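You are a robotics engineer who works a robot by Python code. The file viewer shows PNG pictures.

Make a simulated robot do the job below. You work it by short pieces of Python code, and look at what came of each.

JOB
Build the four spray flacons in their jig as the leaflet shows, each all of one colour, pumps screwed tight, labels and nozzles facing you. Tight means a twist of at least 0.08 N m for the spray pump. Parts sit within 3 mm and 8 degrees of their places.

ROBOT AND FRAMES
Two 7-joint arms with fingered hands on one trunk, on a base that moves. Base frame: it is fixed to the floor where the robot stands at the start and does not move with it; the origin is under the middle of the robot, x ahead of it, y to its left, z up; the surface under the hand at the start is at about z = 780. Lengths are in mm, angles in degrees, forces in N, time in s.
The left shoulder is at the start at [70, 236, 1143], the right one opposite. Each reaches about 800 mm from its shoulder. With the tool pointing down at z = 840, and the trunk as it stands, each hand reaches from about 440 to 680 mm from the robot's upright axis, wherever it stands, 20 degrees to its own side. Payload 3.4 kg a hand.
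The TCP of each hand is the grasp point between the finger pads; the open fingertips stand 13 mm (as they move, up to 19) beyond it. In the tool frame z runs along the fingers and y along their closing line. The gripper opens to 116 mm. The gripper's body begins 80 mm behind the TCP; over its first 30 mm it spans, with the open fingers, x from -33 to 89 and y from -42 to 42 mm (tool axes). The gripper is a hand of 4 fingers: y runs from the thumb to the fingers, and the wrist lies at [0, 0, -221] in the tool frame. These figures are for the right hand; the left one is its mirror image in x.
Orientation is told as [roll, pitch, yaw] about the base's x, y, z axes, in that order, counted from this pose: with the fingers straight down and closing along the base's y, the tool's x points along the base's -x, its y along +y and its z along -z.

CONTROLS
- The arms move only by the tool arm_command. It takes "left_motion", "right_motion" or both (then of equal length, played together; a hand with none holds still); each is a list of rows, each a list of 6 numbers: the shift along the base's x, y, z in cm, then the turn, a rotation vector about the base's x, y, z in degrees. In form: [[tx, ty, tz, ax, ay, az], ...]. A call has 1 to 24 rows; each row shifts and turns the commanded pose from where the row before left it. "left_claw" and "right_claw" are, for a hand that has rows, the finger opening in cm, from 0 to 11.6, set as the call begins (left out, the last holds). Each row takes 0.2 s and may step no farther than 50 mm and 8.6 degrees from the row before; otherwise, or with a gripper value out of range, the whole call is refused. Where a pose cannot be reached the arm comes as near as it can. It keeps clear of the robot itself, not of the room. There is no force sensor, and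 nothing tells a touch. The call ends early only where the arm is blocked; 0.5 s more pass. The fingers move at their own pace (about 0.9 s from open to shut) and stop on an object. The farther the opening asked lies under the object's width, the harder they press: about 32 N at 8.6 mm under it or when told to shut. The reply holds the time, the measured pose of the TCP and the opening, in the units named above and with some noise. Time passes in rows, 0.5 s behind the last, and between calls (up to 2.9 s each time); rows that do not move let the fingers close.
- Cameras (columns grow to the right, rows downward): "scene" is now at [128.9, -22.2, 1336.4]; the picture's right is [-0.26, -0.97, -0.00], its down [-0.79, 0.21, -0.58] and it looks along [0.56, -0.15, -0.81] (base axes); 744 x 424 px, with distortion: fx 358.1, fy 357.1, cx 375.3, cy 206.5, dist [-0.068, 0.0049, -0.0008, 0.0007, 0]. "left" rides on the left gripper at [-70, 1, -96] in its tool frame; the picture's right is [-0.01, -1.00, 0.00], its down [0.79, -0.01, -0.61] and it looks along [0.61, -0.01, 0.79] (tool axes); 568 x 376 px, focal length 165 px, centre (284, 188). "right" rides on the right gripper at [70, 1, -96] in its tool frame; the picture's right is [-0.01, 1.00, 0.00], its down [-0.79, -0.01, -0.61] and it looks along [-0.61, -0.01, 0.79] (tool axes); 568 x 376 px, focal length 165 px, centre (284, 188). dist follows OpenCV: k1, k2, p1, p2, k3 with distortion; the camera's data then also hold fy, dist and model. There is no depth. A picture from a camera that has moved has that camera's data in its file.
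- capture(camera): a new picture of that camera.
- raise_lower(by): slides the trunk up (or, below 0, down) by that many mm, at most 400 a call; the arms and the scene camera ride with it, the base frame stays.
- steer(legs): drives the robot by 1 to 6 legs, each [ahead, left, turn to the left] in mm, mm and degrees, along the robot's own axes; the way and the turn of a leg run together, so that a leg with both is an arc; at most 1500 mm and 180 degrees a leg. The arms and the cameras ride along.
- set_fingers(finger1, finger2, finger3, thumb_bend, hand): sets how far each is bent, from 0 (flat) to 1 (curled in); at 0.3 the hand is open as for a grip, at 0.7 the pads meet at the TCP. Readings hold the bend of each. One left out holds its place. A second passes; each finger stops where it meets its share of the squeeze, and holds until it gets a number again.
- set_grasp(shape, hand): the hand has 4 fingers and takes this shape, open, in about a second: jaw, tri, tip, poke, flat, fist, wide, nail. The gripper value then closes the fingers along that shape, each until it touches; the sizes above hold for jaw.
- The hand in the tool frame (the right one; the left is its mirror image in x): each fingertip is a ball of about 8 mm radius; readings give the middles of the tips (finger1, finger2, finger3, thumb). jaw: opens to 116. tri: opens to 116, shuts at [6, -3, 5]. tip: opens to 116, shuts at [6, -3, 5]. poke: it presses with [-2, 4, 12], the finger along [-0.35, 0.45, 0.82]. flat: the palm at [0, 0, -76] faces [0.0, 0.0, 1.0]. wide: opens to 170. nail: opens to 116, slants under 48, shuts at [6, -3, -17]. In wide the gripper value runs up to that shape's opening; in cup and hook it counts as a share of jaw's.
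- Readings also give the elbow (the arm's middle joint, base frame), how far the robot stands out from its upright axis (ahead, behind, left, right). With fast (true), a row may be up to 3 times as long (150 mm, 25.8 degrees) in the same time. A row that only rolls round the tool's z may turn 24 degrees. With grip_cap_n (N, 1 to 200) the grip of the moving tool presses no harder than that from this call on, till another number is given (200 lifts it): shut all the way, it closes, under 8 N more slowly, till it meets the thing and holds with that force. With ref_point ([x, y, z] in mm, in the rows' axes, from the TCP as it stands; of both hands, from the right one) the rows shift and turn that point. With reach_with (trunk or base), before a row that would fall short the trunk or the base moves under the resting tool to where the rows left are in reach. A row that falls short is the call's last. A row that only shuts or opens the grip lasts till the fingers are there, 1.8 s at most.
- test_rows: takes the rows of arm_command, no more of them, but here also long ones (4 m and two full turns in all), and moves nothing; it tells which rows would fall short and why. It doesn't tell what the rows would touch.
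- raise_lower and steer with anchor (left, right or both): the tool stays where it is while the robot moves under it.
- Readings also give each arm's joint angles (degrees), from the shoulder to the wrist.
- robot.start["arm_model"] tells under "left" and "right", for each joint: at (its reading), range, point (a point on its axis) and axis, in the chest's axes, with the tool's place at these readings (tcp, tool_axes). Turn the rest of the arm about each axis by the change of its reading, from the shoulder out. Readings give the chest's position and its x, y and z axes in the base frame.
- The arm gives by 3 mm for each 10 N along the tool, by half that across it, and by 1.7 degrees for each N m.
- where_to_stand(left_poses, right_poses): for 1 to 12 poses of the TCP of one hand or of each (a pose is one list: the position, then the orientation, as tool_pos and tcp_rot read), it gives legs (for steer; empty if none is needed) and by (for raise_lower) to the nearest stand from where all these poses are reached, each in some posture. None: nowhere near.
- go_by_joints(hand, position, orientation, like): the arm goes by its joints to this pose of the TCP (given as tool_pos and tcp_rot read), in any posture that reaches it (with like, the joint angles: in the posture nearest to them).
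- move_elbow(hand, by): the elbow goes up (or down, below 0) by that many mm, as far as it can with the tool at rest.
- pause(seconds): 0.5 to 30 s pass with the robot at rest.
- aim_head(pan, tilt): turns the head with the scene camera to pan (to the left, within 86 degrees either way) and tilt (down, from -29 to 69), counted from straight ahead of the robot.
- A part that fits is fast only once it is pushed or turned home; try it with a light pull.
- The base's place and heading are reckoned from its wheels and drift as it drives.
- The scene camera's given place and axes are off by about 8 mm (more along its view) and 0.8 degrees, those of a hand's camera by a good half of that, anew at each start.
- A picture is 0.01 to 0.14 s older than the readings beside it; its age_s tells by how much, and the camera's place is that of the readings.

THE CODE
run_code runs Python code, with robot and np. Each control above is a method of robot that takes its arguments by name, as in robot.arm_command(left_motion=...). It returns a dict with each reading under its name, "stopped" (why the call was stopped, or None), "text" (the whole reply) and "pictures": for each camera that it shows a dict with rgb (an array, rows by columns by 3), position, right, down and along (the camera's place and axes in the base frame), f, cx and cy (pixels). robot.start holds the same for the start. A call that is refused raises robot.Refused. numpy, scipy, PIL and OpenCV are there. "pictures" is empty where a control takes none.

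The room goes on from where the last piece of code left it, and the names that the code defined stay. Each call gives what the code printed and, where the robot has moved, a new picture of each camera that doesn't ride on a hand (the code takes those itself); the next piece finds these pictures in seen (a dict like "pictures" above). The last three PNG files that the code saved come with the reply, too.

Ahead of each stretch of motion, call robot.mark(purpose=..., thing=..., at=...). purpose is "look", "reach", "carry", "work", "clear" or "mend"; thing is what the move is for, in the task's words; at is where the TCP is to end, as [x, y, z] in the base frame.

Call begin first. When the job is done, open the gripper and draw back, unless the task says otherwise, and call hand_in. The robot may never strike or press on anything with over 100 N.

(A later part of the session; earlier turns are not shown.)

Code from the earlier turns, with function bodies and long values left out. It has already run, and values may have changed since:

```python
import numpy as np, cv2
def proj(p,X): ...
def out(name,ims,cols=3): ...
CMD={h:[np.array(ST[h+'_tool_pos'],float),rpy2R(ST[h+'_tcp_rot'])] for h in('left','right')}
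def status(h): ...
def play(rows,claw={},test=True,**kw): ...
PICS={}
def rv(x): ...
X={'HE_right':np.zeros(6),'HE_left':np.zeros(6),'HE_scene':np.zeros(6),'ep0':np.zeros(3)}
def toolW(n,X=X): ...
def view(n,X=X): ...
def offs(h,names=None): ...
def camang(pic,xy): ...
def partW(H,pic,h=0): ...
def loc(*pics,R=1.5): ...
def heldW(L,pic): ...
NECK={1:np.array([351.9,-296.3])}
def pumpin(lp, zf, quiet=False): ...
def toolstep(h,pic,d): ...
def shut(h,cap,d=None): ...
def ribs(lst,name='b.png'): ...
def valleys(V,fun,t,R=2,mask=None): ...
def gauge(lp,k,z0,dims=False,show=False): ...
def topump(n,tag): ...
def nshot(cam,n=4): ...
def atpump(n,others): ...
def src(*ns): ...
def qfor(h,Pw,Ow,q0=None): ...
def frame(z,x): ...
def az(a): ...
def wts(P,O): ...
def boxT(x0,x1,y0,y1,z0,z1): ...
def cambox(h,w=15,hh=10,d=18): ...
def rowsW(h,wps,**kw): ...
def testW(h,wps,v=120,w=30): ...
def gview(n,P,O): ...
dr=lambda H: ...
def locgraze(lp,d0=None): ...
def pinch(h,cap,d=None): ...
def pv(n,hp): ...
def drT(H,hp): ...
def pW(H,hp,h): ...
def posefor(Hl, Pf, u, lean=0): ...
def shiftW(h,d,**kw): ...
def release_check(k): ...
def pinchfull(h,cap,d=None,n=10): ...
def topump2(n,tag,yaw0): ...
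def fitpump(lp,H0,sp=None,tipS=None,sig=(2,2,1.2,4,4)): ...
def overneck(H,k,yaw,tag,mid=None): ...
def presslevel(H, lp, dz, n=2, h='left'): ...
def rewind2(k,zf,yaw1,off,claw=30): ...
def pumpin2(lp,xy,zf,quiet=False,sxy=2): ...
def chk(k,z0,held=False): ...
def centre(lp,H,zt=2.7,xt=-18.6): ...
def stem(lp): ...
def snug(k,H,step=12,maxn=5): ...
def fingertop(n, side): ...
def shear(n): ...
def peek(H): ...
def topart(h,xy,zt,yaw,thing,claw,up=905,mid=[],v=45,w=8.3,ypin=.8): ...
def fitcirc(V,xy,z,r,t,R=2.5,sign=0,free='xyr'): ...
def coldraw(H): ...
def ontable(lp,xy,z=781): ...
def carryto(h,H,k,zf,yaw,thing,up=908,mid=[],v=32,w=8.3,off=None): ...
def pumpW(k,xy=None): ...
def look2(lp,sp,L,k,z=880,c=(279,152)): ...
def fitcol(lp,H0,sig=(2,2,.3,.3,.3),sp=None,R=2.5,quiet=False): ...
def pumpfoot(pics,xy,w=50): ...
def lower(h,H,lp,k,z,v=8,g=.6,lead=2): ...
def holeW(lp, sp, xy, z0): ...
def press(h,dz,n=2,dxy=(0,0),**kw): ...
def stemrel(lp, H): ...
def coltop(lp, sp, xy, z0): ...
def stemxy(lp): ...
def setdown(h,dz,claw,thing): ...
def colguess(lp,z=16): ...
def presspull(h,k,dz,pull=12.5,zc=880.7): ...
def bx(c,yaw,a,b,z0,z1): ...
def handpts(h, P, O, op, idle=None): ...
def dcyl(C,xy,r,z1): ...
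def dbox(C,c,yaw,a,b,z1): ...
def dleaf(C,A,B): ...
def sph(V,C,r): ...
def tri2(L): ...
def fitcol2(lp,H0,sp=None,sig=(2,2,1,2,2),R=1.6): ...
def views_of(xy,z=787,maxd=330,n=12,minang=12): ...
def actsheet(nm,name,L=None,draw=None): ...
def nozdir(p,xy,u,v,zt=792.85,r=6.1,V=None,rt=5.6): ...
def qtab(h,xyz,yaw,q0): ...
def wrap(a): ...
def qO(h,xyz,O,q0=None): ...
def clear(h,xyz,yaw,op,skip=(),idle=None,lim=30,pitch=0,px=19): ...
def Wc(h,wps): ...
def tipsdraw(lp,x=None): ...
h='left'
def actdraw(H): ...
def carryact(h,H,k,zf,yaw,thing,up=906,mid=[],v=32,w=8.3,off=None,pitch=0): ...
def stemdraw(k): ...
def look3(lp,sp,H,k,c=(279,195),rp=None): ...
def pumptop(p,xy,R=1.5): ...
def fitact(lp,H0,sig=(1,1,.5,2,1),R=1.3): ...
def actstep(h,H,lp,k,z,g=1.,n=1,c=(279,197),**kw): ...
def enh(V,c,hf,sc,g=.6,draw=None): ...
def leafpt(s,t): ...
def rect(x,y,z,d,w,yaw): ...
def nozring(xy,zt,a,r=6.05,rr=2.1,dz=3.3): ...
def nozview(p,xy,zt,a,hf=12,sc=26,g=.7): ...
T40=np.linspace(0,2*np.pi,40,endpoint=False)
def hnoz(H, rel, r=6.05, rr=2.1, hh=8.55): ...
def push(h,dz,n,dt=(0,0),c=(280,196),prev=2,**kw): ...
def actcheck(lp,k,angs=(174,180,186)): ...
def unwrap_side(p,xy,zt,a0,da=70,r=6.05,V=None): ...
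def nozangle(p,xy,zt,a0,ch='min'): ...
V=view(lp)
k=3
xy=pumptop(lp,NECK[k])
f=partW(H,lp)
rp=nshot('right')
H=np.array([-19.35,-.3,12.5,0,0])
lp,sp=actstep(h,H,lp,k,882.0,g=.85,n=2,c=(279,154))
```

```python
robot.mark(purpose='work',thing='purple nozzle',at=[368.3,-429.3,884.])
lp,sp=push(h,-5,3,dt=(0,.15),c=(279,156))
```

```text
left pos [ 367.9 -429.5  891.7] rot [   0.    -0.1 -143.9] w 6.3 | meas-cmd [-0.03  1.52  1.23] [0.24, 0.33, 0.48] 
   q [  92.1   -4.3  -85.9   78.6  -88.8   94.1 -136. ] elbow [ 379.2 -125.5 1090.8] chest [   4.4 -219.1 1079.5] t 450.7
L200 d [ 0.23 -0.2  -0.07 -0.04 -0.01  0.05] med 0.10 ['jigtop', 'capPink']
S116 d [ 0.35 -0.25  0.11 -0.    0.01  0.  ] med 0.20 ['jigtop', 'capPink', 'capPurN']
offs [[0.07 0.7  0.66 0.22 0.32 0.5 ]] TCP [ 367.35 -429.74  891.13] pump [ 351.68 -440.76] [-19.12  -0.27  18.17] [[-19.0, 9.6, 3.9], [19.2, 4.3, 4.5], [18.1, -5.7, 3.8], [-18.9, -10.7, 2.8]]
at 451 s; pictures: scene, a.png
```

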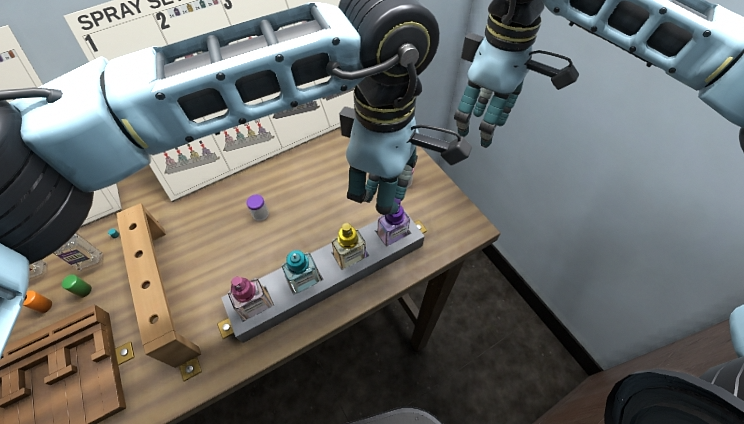

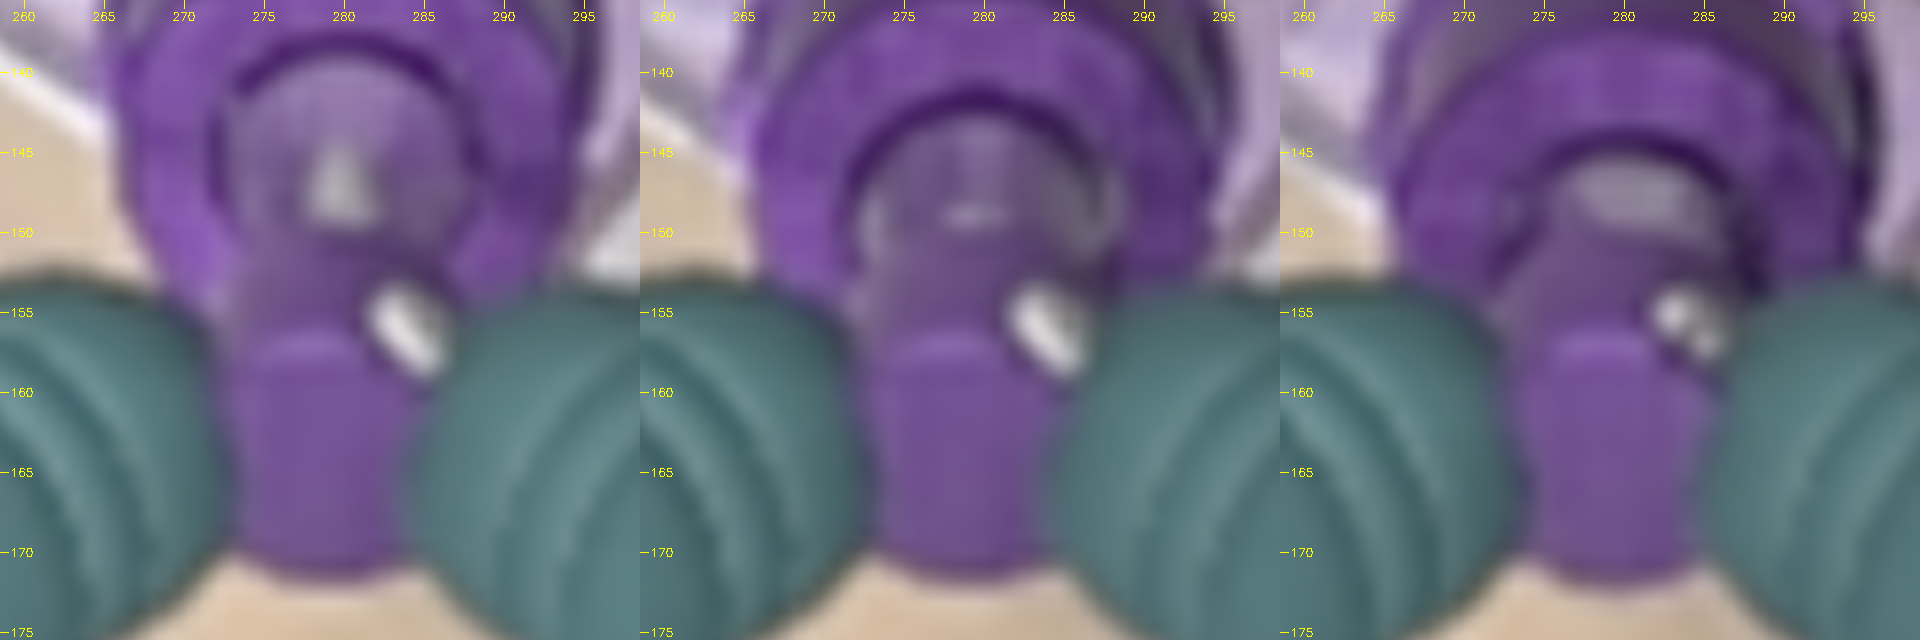

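```python
lp,sp=push(h,-6,4,dt=(.3,.2),c=(279,156),grip_cap_n=28)
```

```text
left pos [ 367.9 -428.9  885.7] rot [   0.    -0.3 -143.9] w 6.2 | meas-cmd [-0.39  2.1   1.23] [0.12, 0.49, 0.48] 
   q [  91.6   -4.1  -86.2   78.6  -89.2   93.5 -136.1] elbow [ 380.9 -124.4 1085.7] chest [   4.2 -218.8 1079.4] t 452.0
L201 d [-0.05 -0.56  0.41 -0.04 -0.01  0.04] med 0.09 ['jigtop', 'capPink']
S117 d [-0.03 -0.09  0.34 -0.04 -0.01  0.02] med 0.13 ['jigtop', 'capPink', 'capPurN']
offs [[0.01 0.99 1.39 0.02 0.45 0.54]] TCP [ 367.65 -429.43  885.86] pump [ 351.76 -440.99] [-19.58   0.01  12.98] [[-19.0, 9.6, 3.9], [19.2, 4.3, 4.5], [18.1, -5.7, 3.8], [-19.0, -9.5, 3.4]]
at 452 s; pictures: scene, a.png
```

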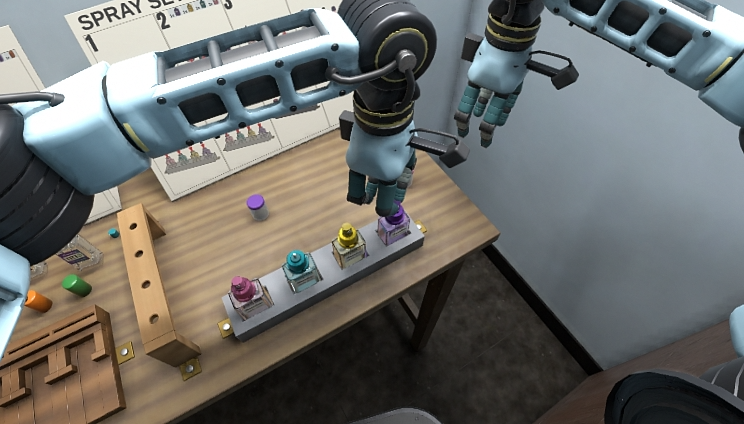

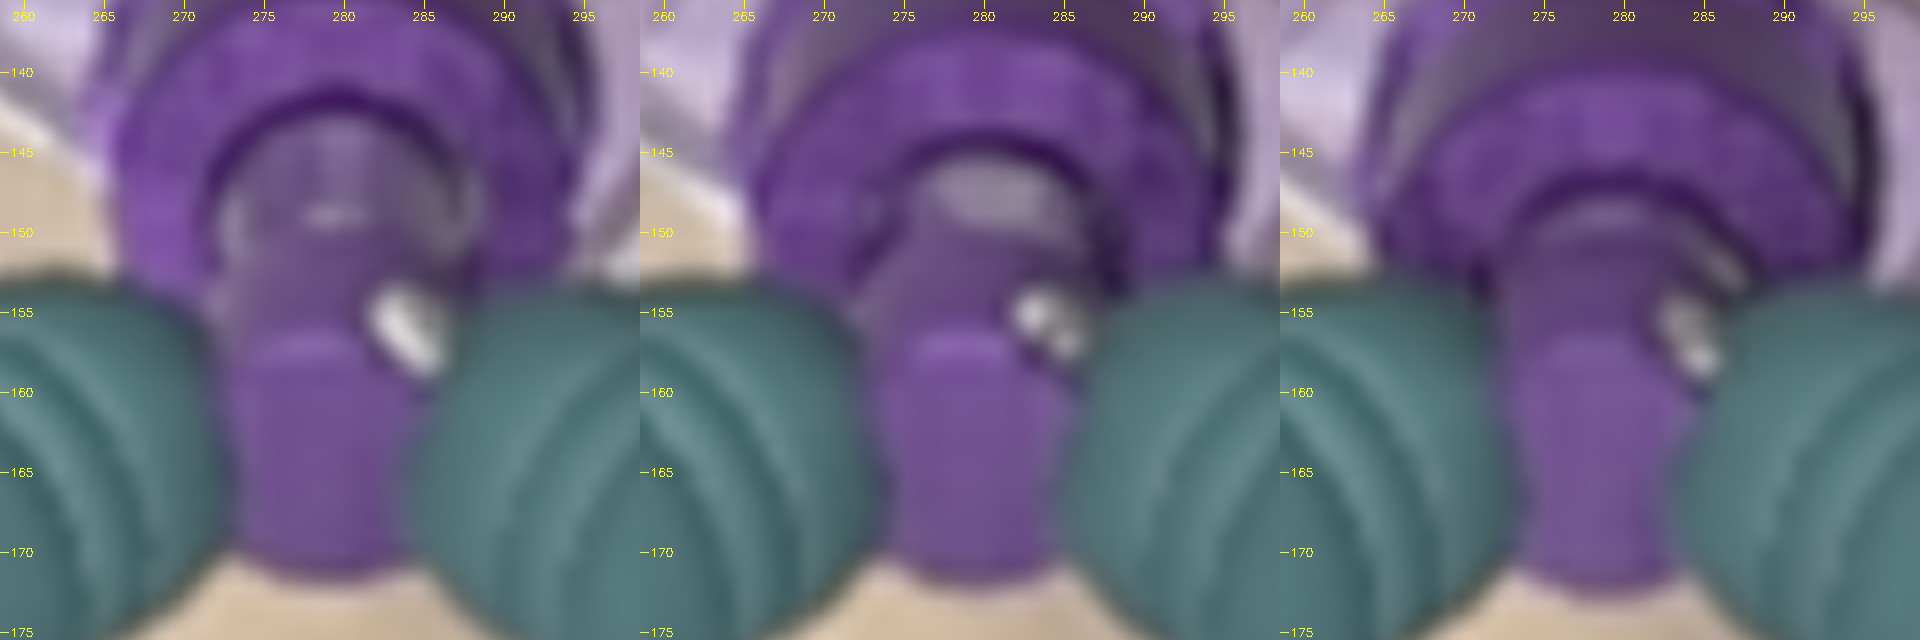

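```python
lp,sp=push(h,-6,4,dt=(0,0),c=(279,156))
lp,sp=push(h,10.5,4,c=(279,156))
```

```text
left pos [ 368.2 -430.5  884.5] rot [   0.2   -0.4 -143.9] w 6.3 | meas-cmd [-0.09  0.5   6.03] [-0.1, 0.46, 0.48] 
   q [  91.3   -4.2  -86.4   78.4  -89.4   93.2 -136.2] elbow [ 379.4 -121.7 1087.3] chest [   3.9 -217.2 1078.8] t 452.9
L202 d [-0.32 -0.16 -0.22 -0.01  0.02  0.05] med 0.10 ['jigtop', 'capPink']
S118 d [ 0.12 -0.16  0.24 -0.06 -0.01  0.05] med 0.17 ['jigtop', 'capPink', 'capPurN']
offs [[ 0.12  0.8   5.4  -0.08  0.46  0.5 ]] TCP [ 367.76 -429.62  883.87] pump [ 352.08 -441.45] [-19.56   0.35  11.01] [[-19.0, 9.6, 3.9], [19.2, 4.3, 4.5], [18.1, -5.7, 3.8], [-17.7, -10.2, 2.1]]
left pos [ 366.9 -430.3  888.5] rot [   0.    -0.1 -143.9] w 6.2 | meas-cmd [-1.39  0.7  -0.47] [0.24, 0.33, 0.48] 
   q [  91.9   -4.4  -86.1   78.6  -89.    93.9 -135.8] elbow [ 375.9 -124.7 1088.5] chest [   5.2 -219.9 1077.8] t 454.1
L203 d [ 0.16  0.4  -0.21  0.01  0.    0.02] med 0.10 ['jigtop', 'capPink']
S119 d [ 0.11 -0.12 -0.   -0.03 -0.01  0.01] med 0.13 ['jigtop', 'capPink', 'capPurN']
offs [[-1.1   0.01 -0.65  0.23  0.33  0.51]] TCP [ 366.53 -430.41  888.32] pump [ 352.4  -440.14] [-17.12  -0.41  15.35] [[-19.0, 9.6, 3.9], [19.2, 4.3, 4.5], [18.1, -5.7, 3.8], [-18.9, -10.1, 2.6]]
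at 454 s; pictures: scene, a.png
```

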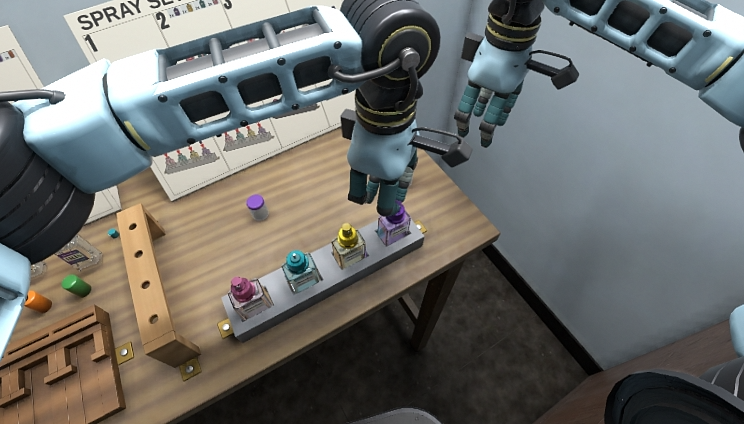

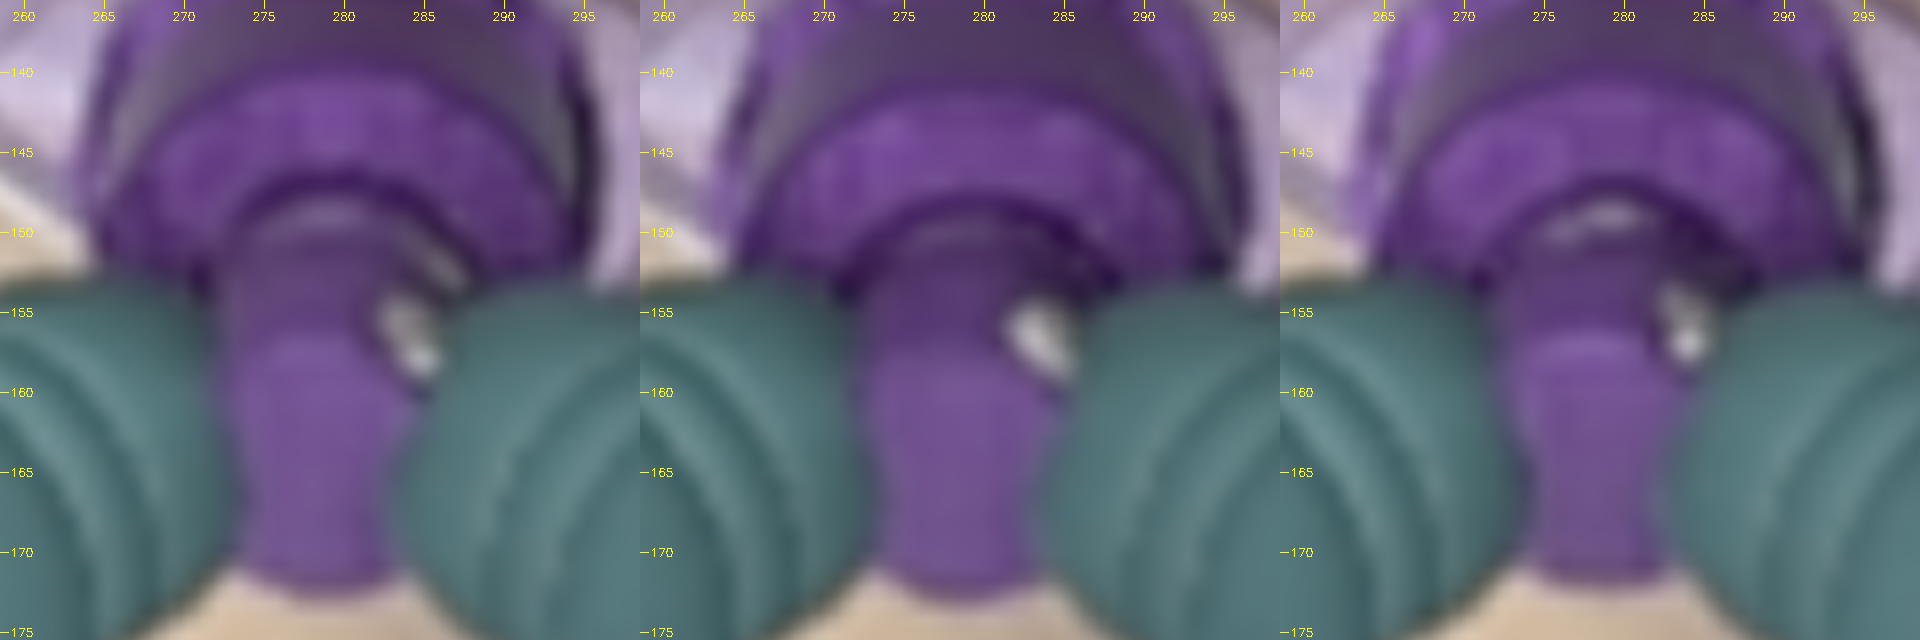

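```python
rp=nshot('right');loc(rp)
out('a.png',[enh(view(p),(*NECK[k],852),30,11,.8,draw=bx(NECK[k],0,25.6,37.2,844,845.5)[1:2]+stemdraw(k)[2:]) for p in('S118','S119')]+[enh(view(p),(*NECK[k],865),47,7,.8,draw=bx(NECK[k],0,25.6,37.2,844,845.5)[1:2]+stemdraw(k)[1:]) for p in('R39',rp)],cols=2)
```

```text
R40 d [ 0.14 -0.72 -0.42 -0.03  0.01 -0.02] med 0.13 ['jigtop', 'capTeal']
at 454 s; pictures: a.png
```

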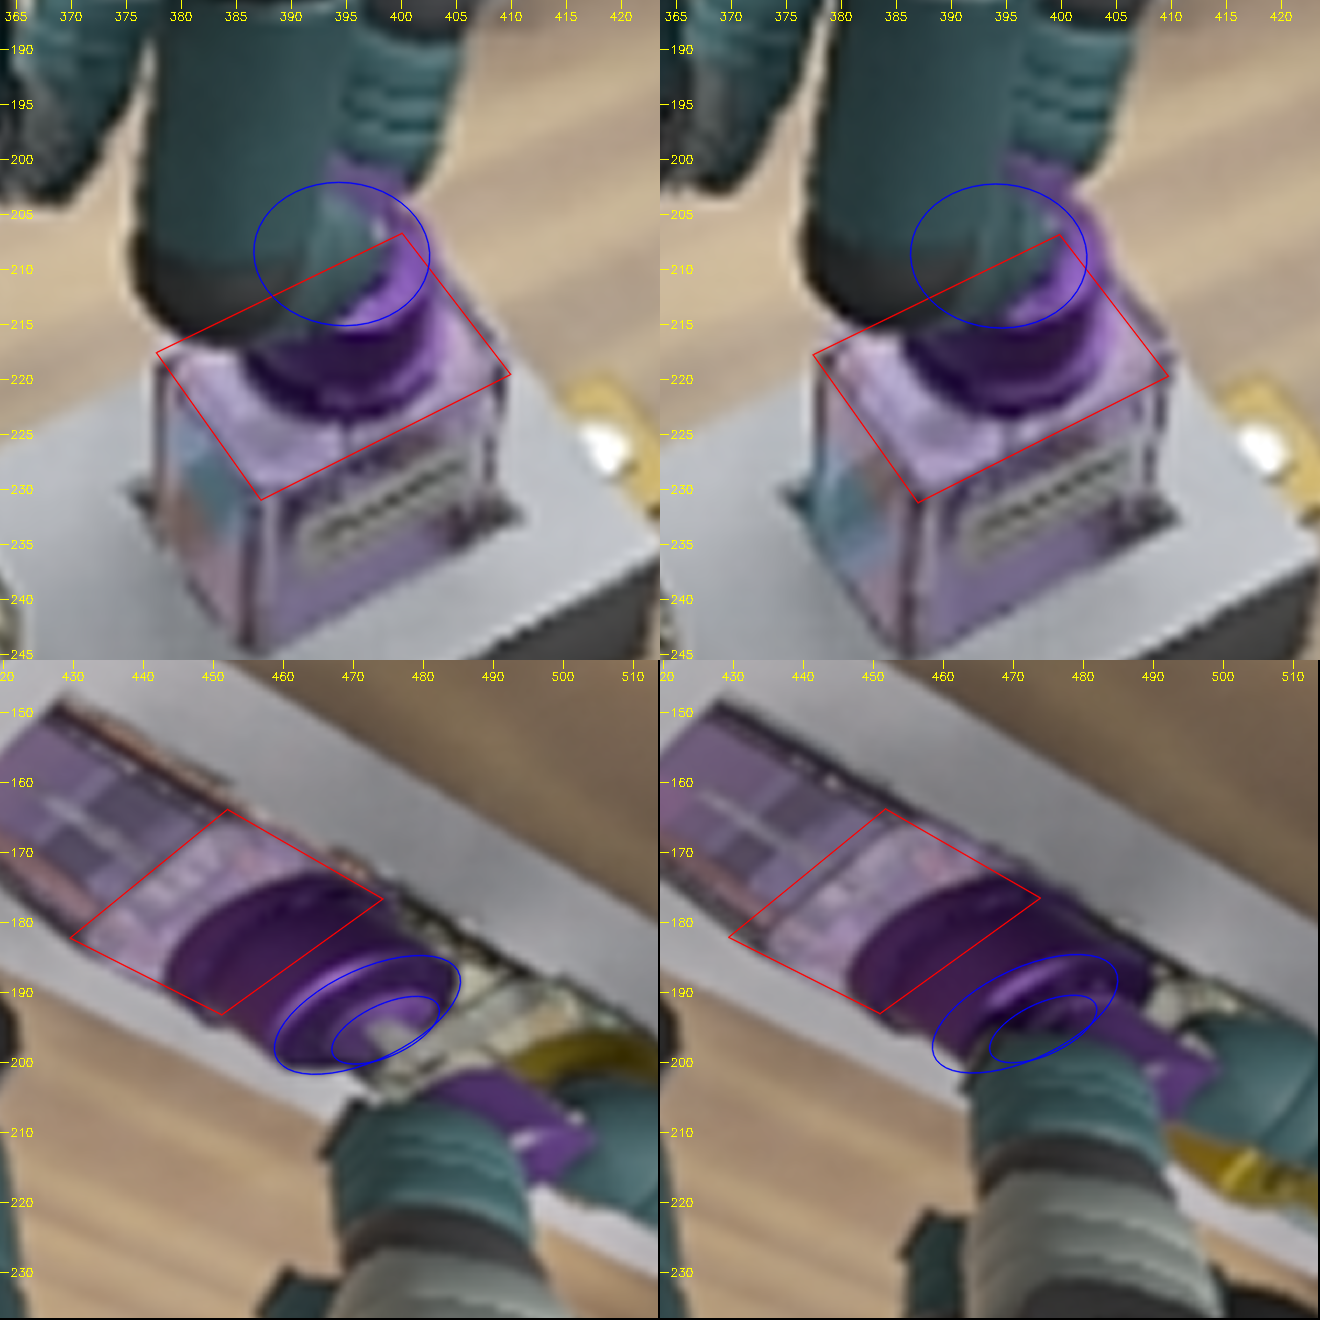

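```python
robot.mark(purpose='clear',thing='purple nozzle',at=[368.,-429.5,912.])
play({h:[[0.05,0.02,-.19,0,0,0.]]*2},{})
play({h:[[0.]*6]*3},{h:21});status(h)
lp=nshot(h);sp=nshot('scene');loc(lp,sp);print(offs(h,[lp]),toolW(lp)[0])
actcheck(lp,k)
out('b.png',[nozview(sp,xy_,885.3,180,hf=10,sc=30) for xy_ in((350.3,-225),NECK[2],NECK[3])])
```

```text
left pos [ 367.3 -429.3  885. ] rot [   0.    -0.2 -143.9] w 20.5 | meas-cmd [-1.99  1.3  -0.17] [0.18, 0.41, 0.48] 
   q [  91.6   -4.2  -86.4   78.7  -89.2   93.6 -136. ] elbow [ 378.5 -122.1 1089. ] chest [   5.2 -219.8 1077.8] t 456.2
L204 d [ 0.93  0.48 -0.43  0.   -0.02 -0.  ] med 0.12 ['jigtop', 'capPink']
S120 d [ 0.04 -0.16  0.13 -0.05 -0.02  0.06] med 0.17 ['jigtop', 'capTeal', 'capPink', 'capPurN']
[[-0.86  0.72  0.01  0.19  0.31  0.48]] [ 367.78 -429.3   885.18]
collar [ 352.42 -440.09  870.     10.95] 0.12
top [ 352.42 -440.09  884.21    5.98] 0.15
top xy [ 351.94 -440.51  885.3     5.89] 0.1
at 456 s; pictures: scene, a.png, b.png
```

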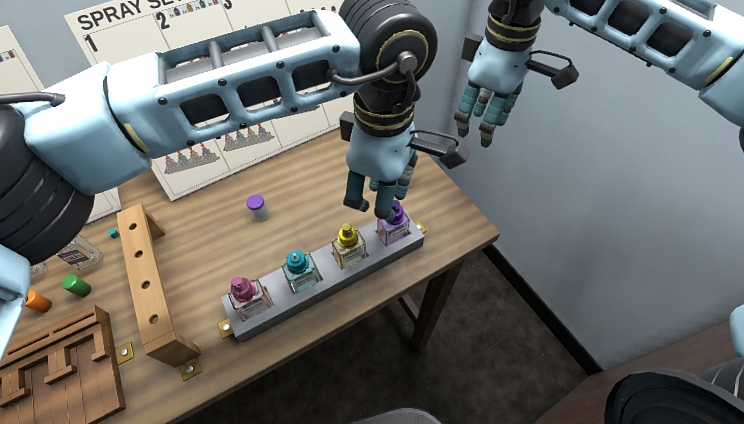

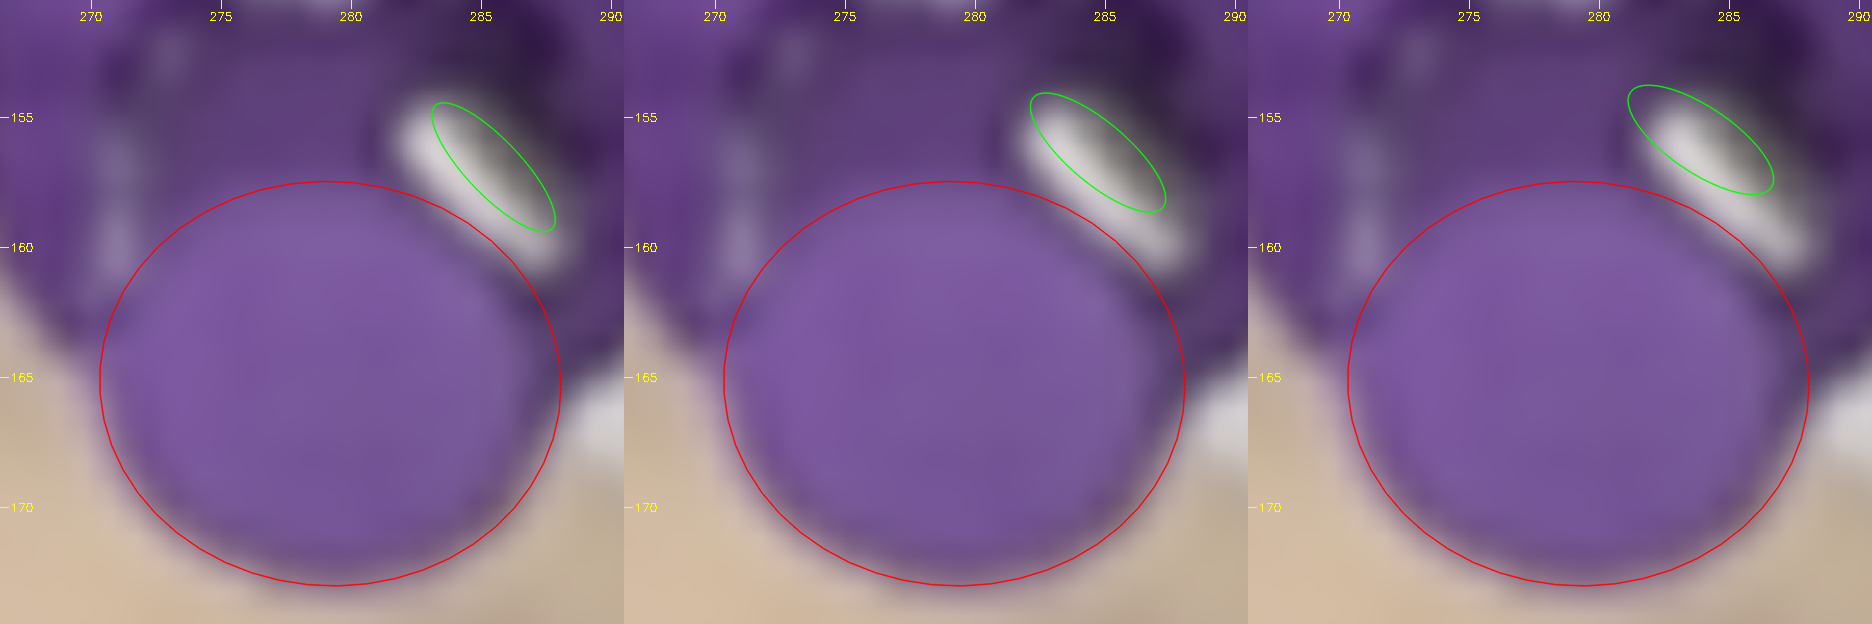

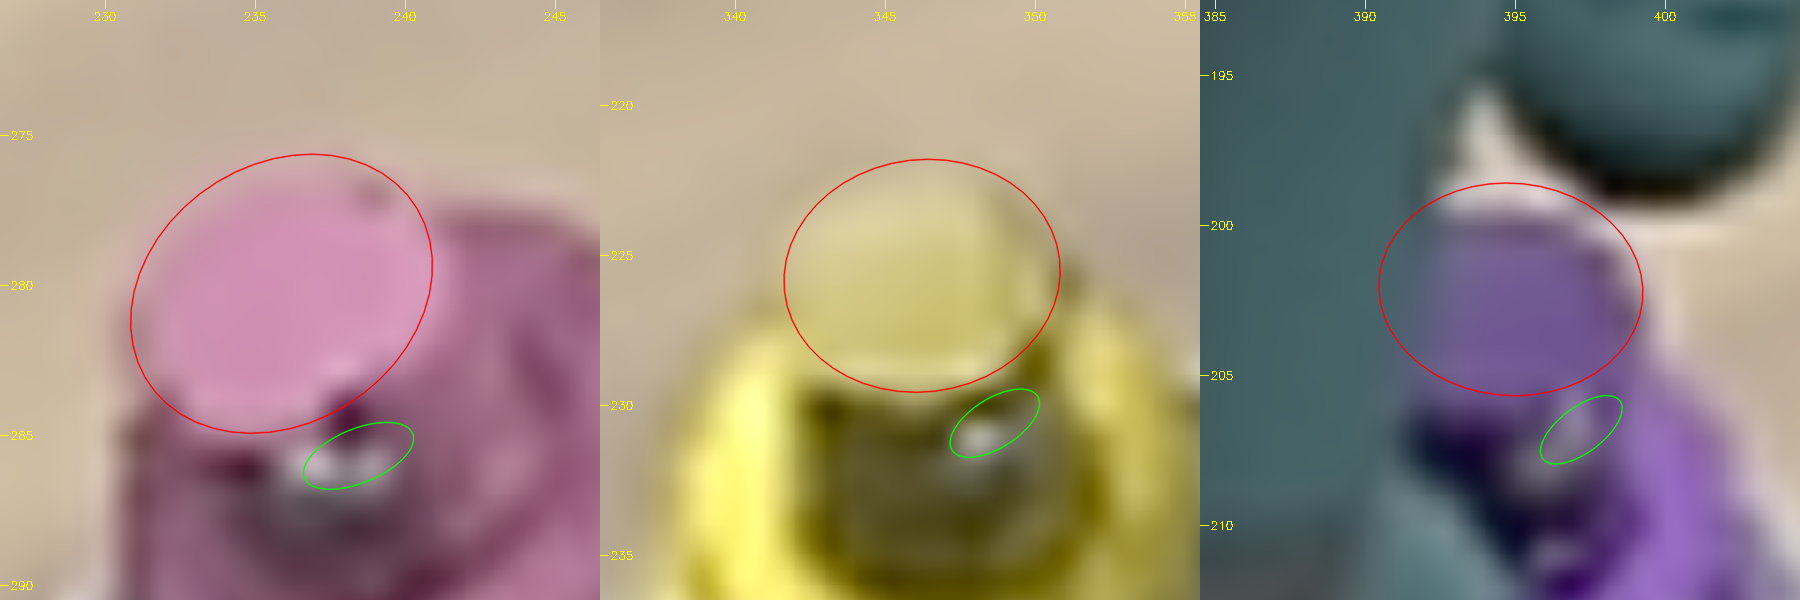

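```python
def polar(p,xy,z,a0,da=60,r0=4,r1=9):
    V=view(p);A,Rr=np.meshgrid(np.arange(a0-da,a0+da+.01,.2),np.arange(r0,r1,.02))
    P=np.stack([xy[0]+Rr*np.cos(np.radians(A)),xy[1]+Rr*np.sin(np.radians(A)),np.full(A.shape,z)],-1).reshape(-1,3);uv=proj(V,P).astype(np.float32)
    return A,Rr,cv2.remap(np.asarray(V['rgb'],np.float32),uv[:,0].reshape(A.shape),uv[:,1].reshape(A.shape),cv2.INTER_CUBIC)
ims=[]
lq=nshot('left',n=10);loc(lq)
for p,xy,zt,a0 in(('L194',X['actPur'],792.85,-159),('L195',X['actPur'],792.85,-159),('L182',X['actPur'],792.85,-159),('L204',NECK[3],885.1,180),(lq,NECK[3],885.1,180),('L183',X['actPur'],792.85,-159)):
    c,e=fitcirc(view(p),xy,zt,5.9,T40,R=2,free='xyr');A,Rr,I=polar(p,c,zt-2.6,a0);g=I[...,1];m=(Rr>5.2)&(Rr<7.3)
    pr=np.where(m,g,0).max(0);a=A[0];lo=np.percentile(pr,15);hi=pr.max();w=pr>lo+.35*(hi-lo)
    print(p,c.round(2),e,'cam az',round(np.degrees(camang(p,c))),'ends',a[w].min().round(1),a[w].max().round(1),'mid',((a[w].min()+a[w].max())/2).round(1))
    im=np.clip(255*(np.clip(I,0,255)/255)**.7,0,255).astype(np.uint8).copy();cv2.line(im,(300,0),(300,30),(255,0,0),1);ims.append(im)
out('a.png',ims)
out('b.png',[enh(view(p),(*NECK[3],845),hf,sc,.8,draw=bx((352.5,-440.5),0.46,25.6,37.2,811,844)[0:2]) for p,hf,sc in((lq,48,10),('S120',30,16))])
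```

```text
L205 d [ 0.93  0.48 -0.43  0.   -0.02 -0.  ] med 0.12 ['jigtop', 'capPink']
L194 [ 555.25 -241.31  792.85    6.12] 0.1 cam az -131 ends -180.6 -134.6 mid -157.6
L195 [ 554.3  -241.76  792.85    5.72] 0.28 cam az -131 ends -181.0 -138.4 mid -159.7
L182 [ 554.9  -241.02  792.85    5.41] 0.21 cam az -53 ends -157.2 -139.4 mid -148.3
L204 [ 352.03 -440.44  885.1     5.9 ] 0.11 cam az -146 ends 148.4 199.0 mid 173.7
L205 [ 352.03 -440.43  885.1     5.9 ] 0.1 cam az -146 ends 148.4 199.0 mid 173.7
L183 [ 555.11 -241.32  792.85    5.73] 0.2 cam az -44 ends -152.6 -139.8 mid -146.2
at 456 s; pictures: a.png, b.png
```

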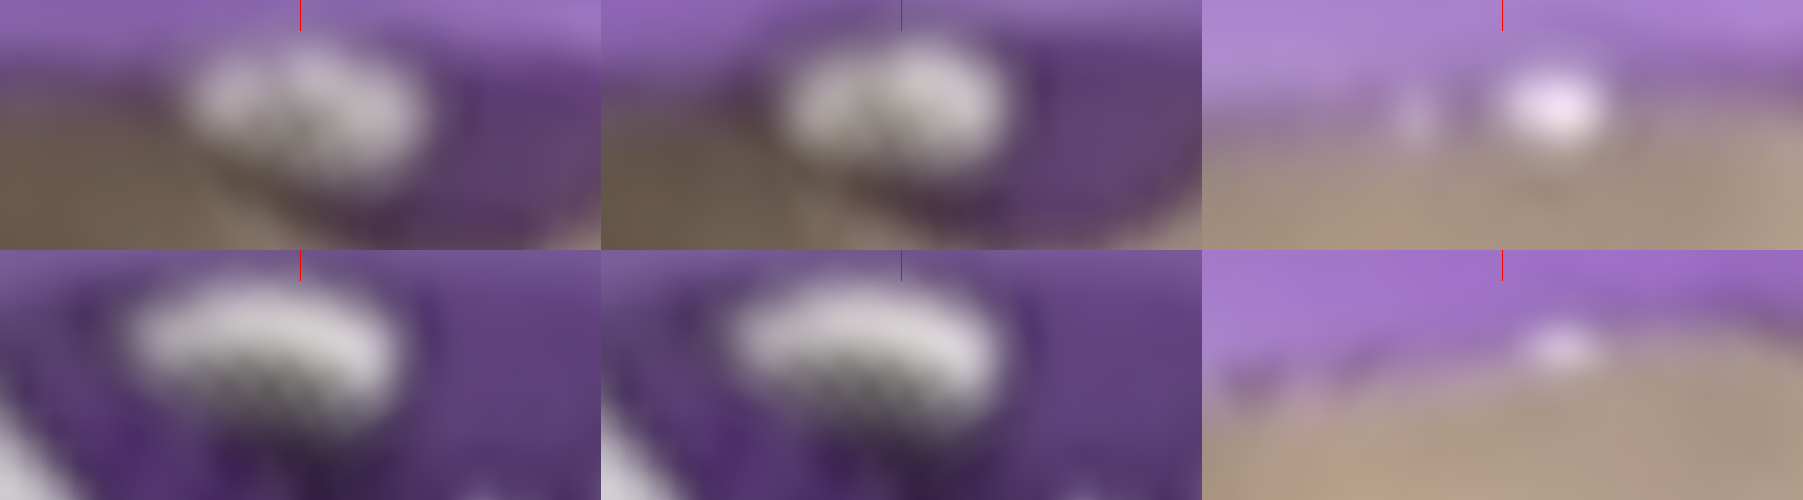

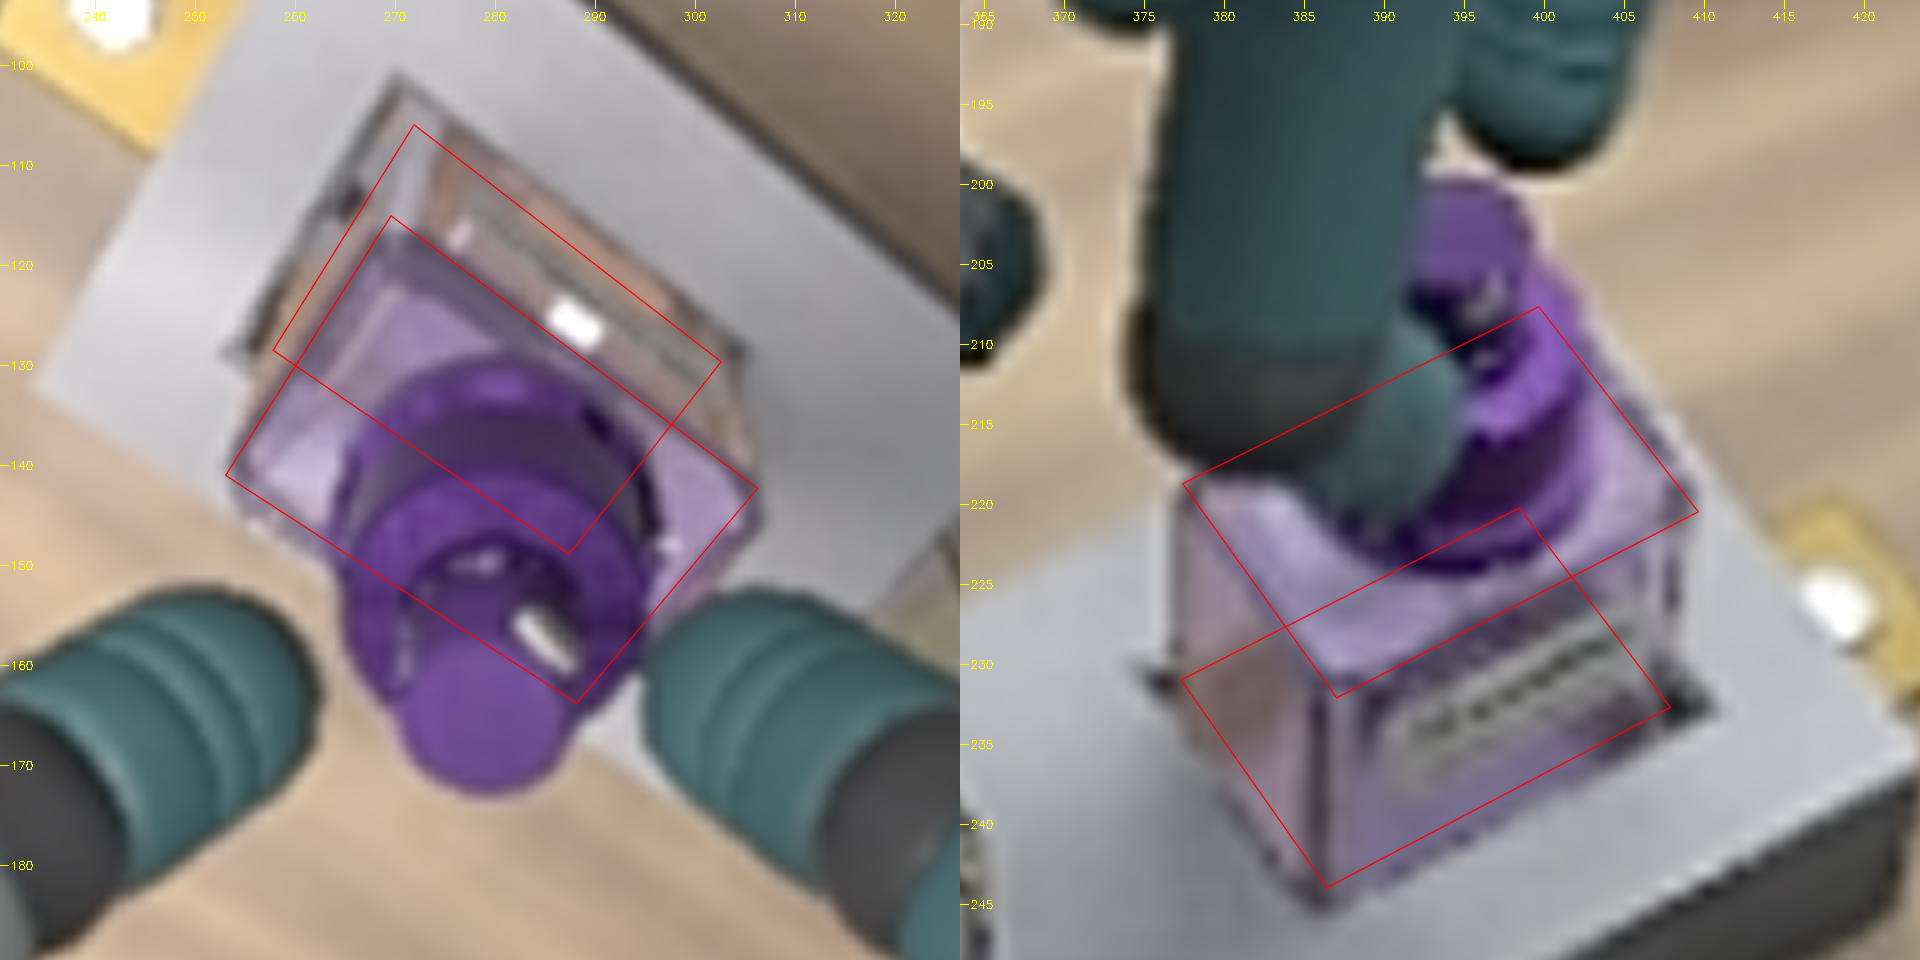

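```python
def twist(h,deg,piv,n=3):
    rows=[];P,O=CMD[h][0].copy(),CMD[h][1].copy();c=P+O@np.array(piv,float)
    for i in range(n):
        Rz=rv([0,0,deg/n]);P2=c+Rz@(P-c);rows.append([*((P2-P)/10),0,0,deg/n]);P=P2
    play({h:[[float(x) for x in r] for r in rows]},{});status(h)
def nozaz(p,xy,zt=885.1,a0=180,quiet=False):
    c,e=fitcirc(view(p),xy,zt,5.9,T40,R=2,free='xyr');A,Rr,I=polar(p,c,zt-2.6,a0);g=I.min(2);m=(Rr>5.2)&(Rr<7.3)
    pr=np.where(m,g,0).max(0);a=A[0];lo=np.percentile(pr,15);hi=pr.max();w=pr>lo+.35*(hi-lo)
    if not quiet: print(p,c.round(2),e,'ends',a[w].min().round(1),a[w].max().round(1),'mid',((a[w].min()+a[w].max())/2).round(1))
    return c
print(ontable(lp,(352.03,-440.44),881))
robot.mark(purpose='mend',thing='purple nozzle',at=[float(a) for a in CMD[h][0]])
pinchfull(h,9,None,n=9)
l0=nshot(h);loc(l0)
twist(h,10,[-19.3,-.2,0],3)
lp=nshot(h);sp=nshot('scene');loc(lp,sp)
out('a.png',[enh(view(p),(280,142),40,12,.8,draw=bx((352.5,-440.5),0.46,25.6,37.2,811,844)[1:2]+[(nozring((352.03,-440.44),885.1,180),(0,255,0))]) for p in(l0,lp)])
```

```text
[-19.28  -0.21   4.22  -0.11   0.05]
left pos [ 367.3 -429.2  885.1] rot [   0.    -0.2 -143.9] w 4.1 | meas-cmd [-1.99  1.4  -0.07] [0.18, 0.41, 0.48] 
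   q [  91.6   -4.2  -86.4   78.7  -89.2   93.6 -136. ] elbow [ 378.5 -122.1 1089. ] chest [   5.1 -219.7 1077.8] t 458.6
   tips [[-18.7, 12.7, 3.3], [19.1, 4.7, 4.3], [19.0, -5.7, 4.0], [-18.0, -9.3, 3.5]]
L206 d [ 0.92  0.45 -0.44  0.   -0.02 -0.01] med 0.18 ['jigtop', 'capPink']
left pos [ 365.7 -429.3  884.4] rot [   0.3   -0.3 -133.8] w 4.1 | meas-cmd [-1.43 -1.27 -0.77] [-0.17, 0.29, 0.58] 
   q [  91.6   -3.4  -86.5   80.2  -89.4   93.1 -125.2] elbow [ 382.3 -121.  1089.5] chest [   4.8 -219.6 1077.8] t 459.6
L207 d [ 0.84  0.34  0.17  0.02 -0.03 -0.08] med 0.20 ['jigtop', 'capTeal', 'capPink']
S121 d [ 0.54 -0.23 -0.2   0.02  0.01  0.  ] med 0.20 ['jigtop', 'capTeal', 'capPink', 'capPurN']
at 460 s; pictures: scene, a.png
```

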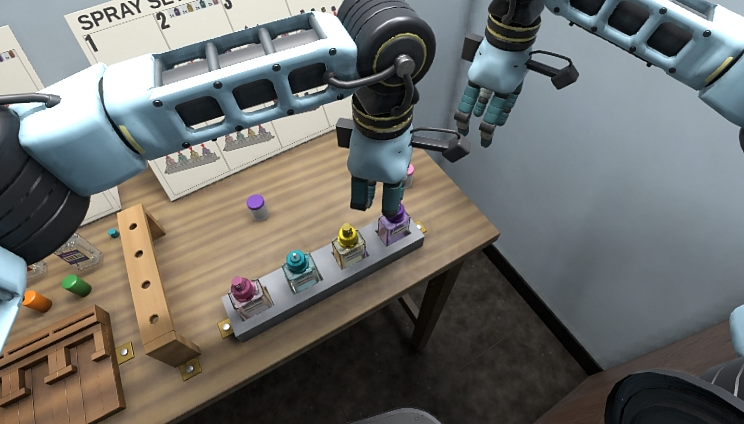

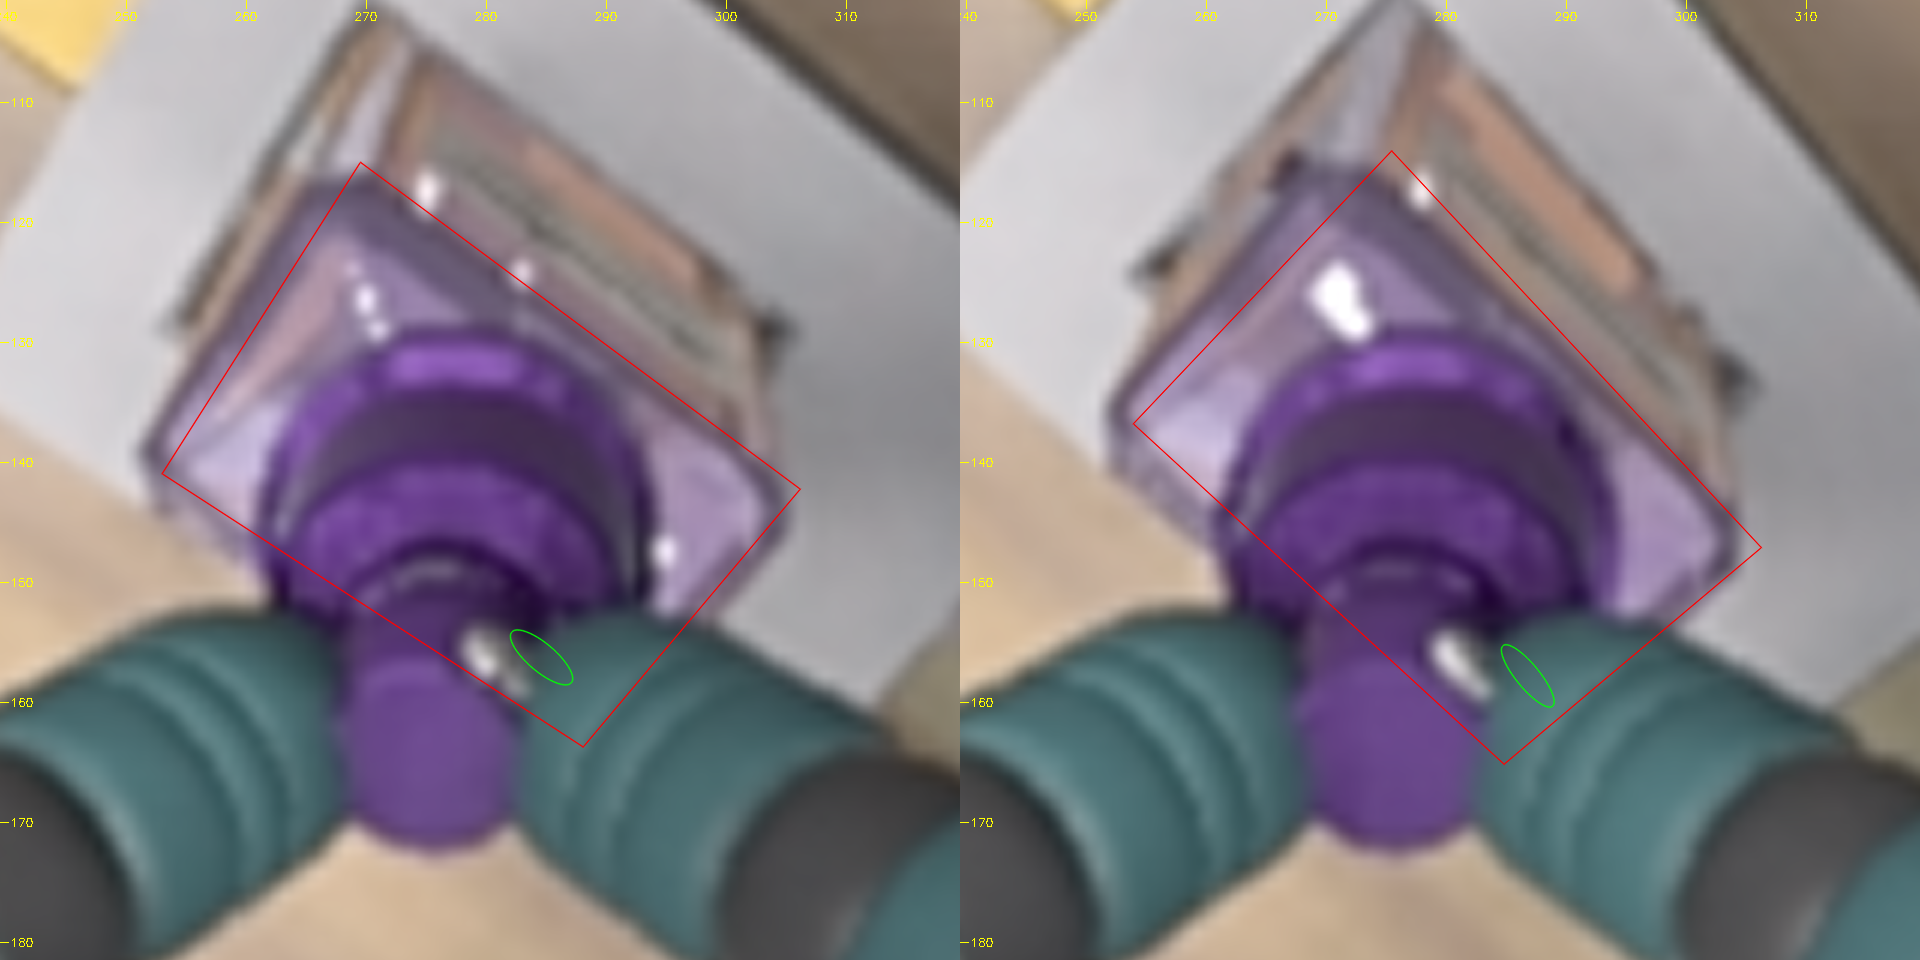

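```python
robot.mark(purpose='clear',thing='purple nozzle',at=[366.,-429.,912.])
play({h:[[0.]*6]*3},{h:21});status(h)
lp=nshot(h);sp=nshot('scene');loc(lp,sp);c=nozaz(lp,NECK[3])
out('a.png',[enh(view(lp),(280,142),40,12,.8,draw=bx((352.5,-440.5),0.46,25.6,37.2,811,844)[1:2]+[(nozring(c,885.1,180),(0,255,0))]),enh(view(sp),(*NECK[3],855),30,16,.8,draw=bx((352.5,-440.5),0.46,25.6,37.2,811,844)[1:2]+[(nozring(c,885.1,180),(0,255,0))])])
```

```text
left pos [ 366.  -429.6  883.9] rot [   0.4   -0.3 -133.7] w 22.8 | meas-cmd [-1.13 -1.57 -1.27] [-0.24, 0.22, 0.68] 
   q [  91.6   -3.4  -86.5   80.2  -89.4   93.1 -125.1] elbow [ 382.3 -121.  1089.5] chest [   5.2 -219.8 1077.8] t 461.0
L208 d [ 0.81  0.45  0.18  0.02 -0.01  0.06] med 0.16 ['jigtop', 'capTeal', 'capPink']
S122 d [ 0.23 -0.22  0.04 -0.03 -0.01  0.04] med 0.16 ['jigtop', 'capTeal', 'capPink', 'capPurN']
L208 [ 352.57 -441.31  885.1     5.89] 0.13 ends 120.0 206.0 mid 163.0
at 461 s; pictures: scene, a.png
```

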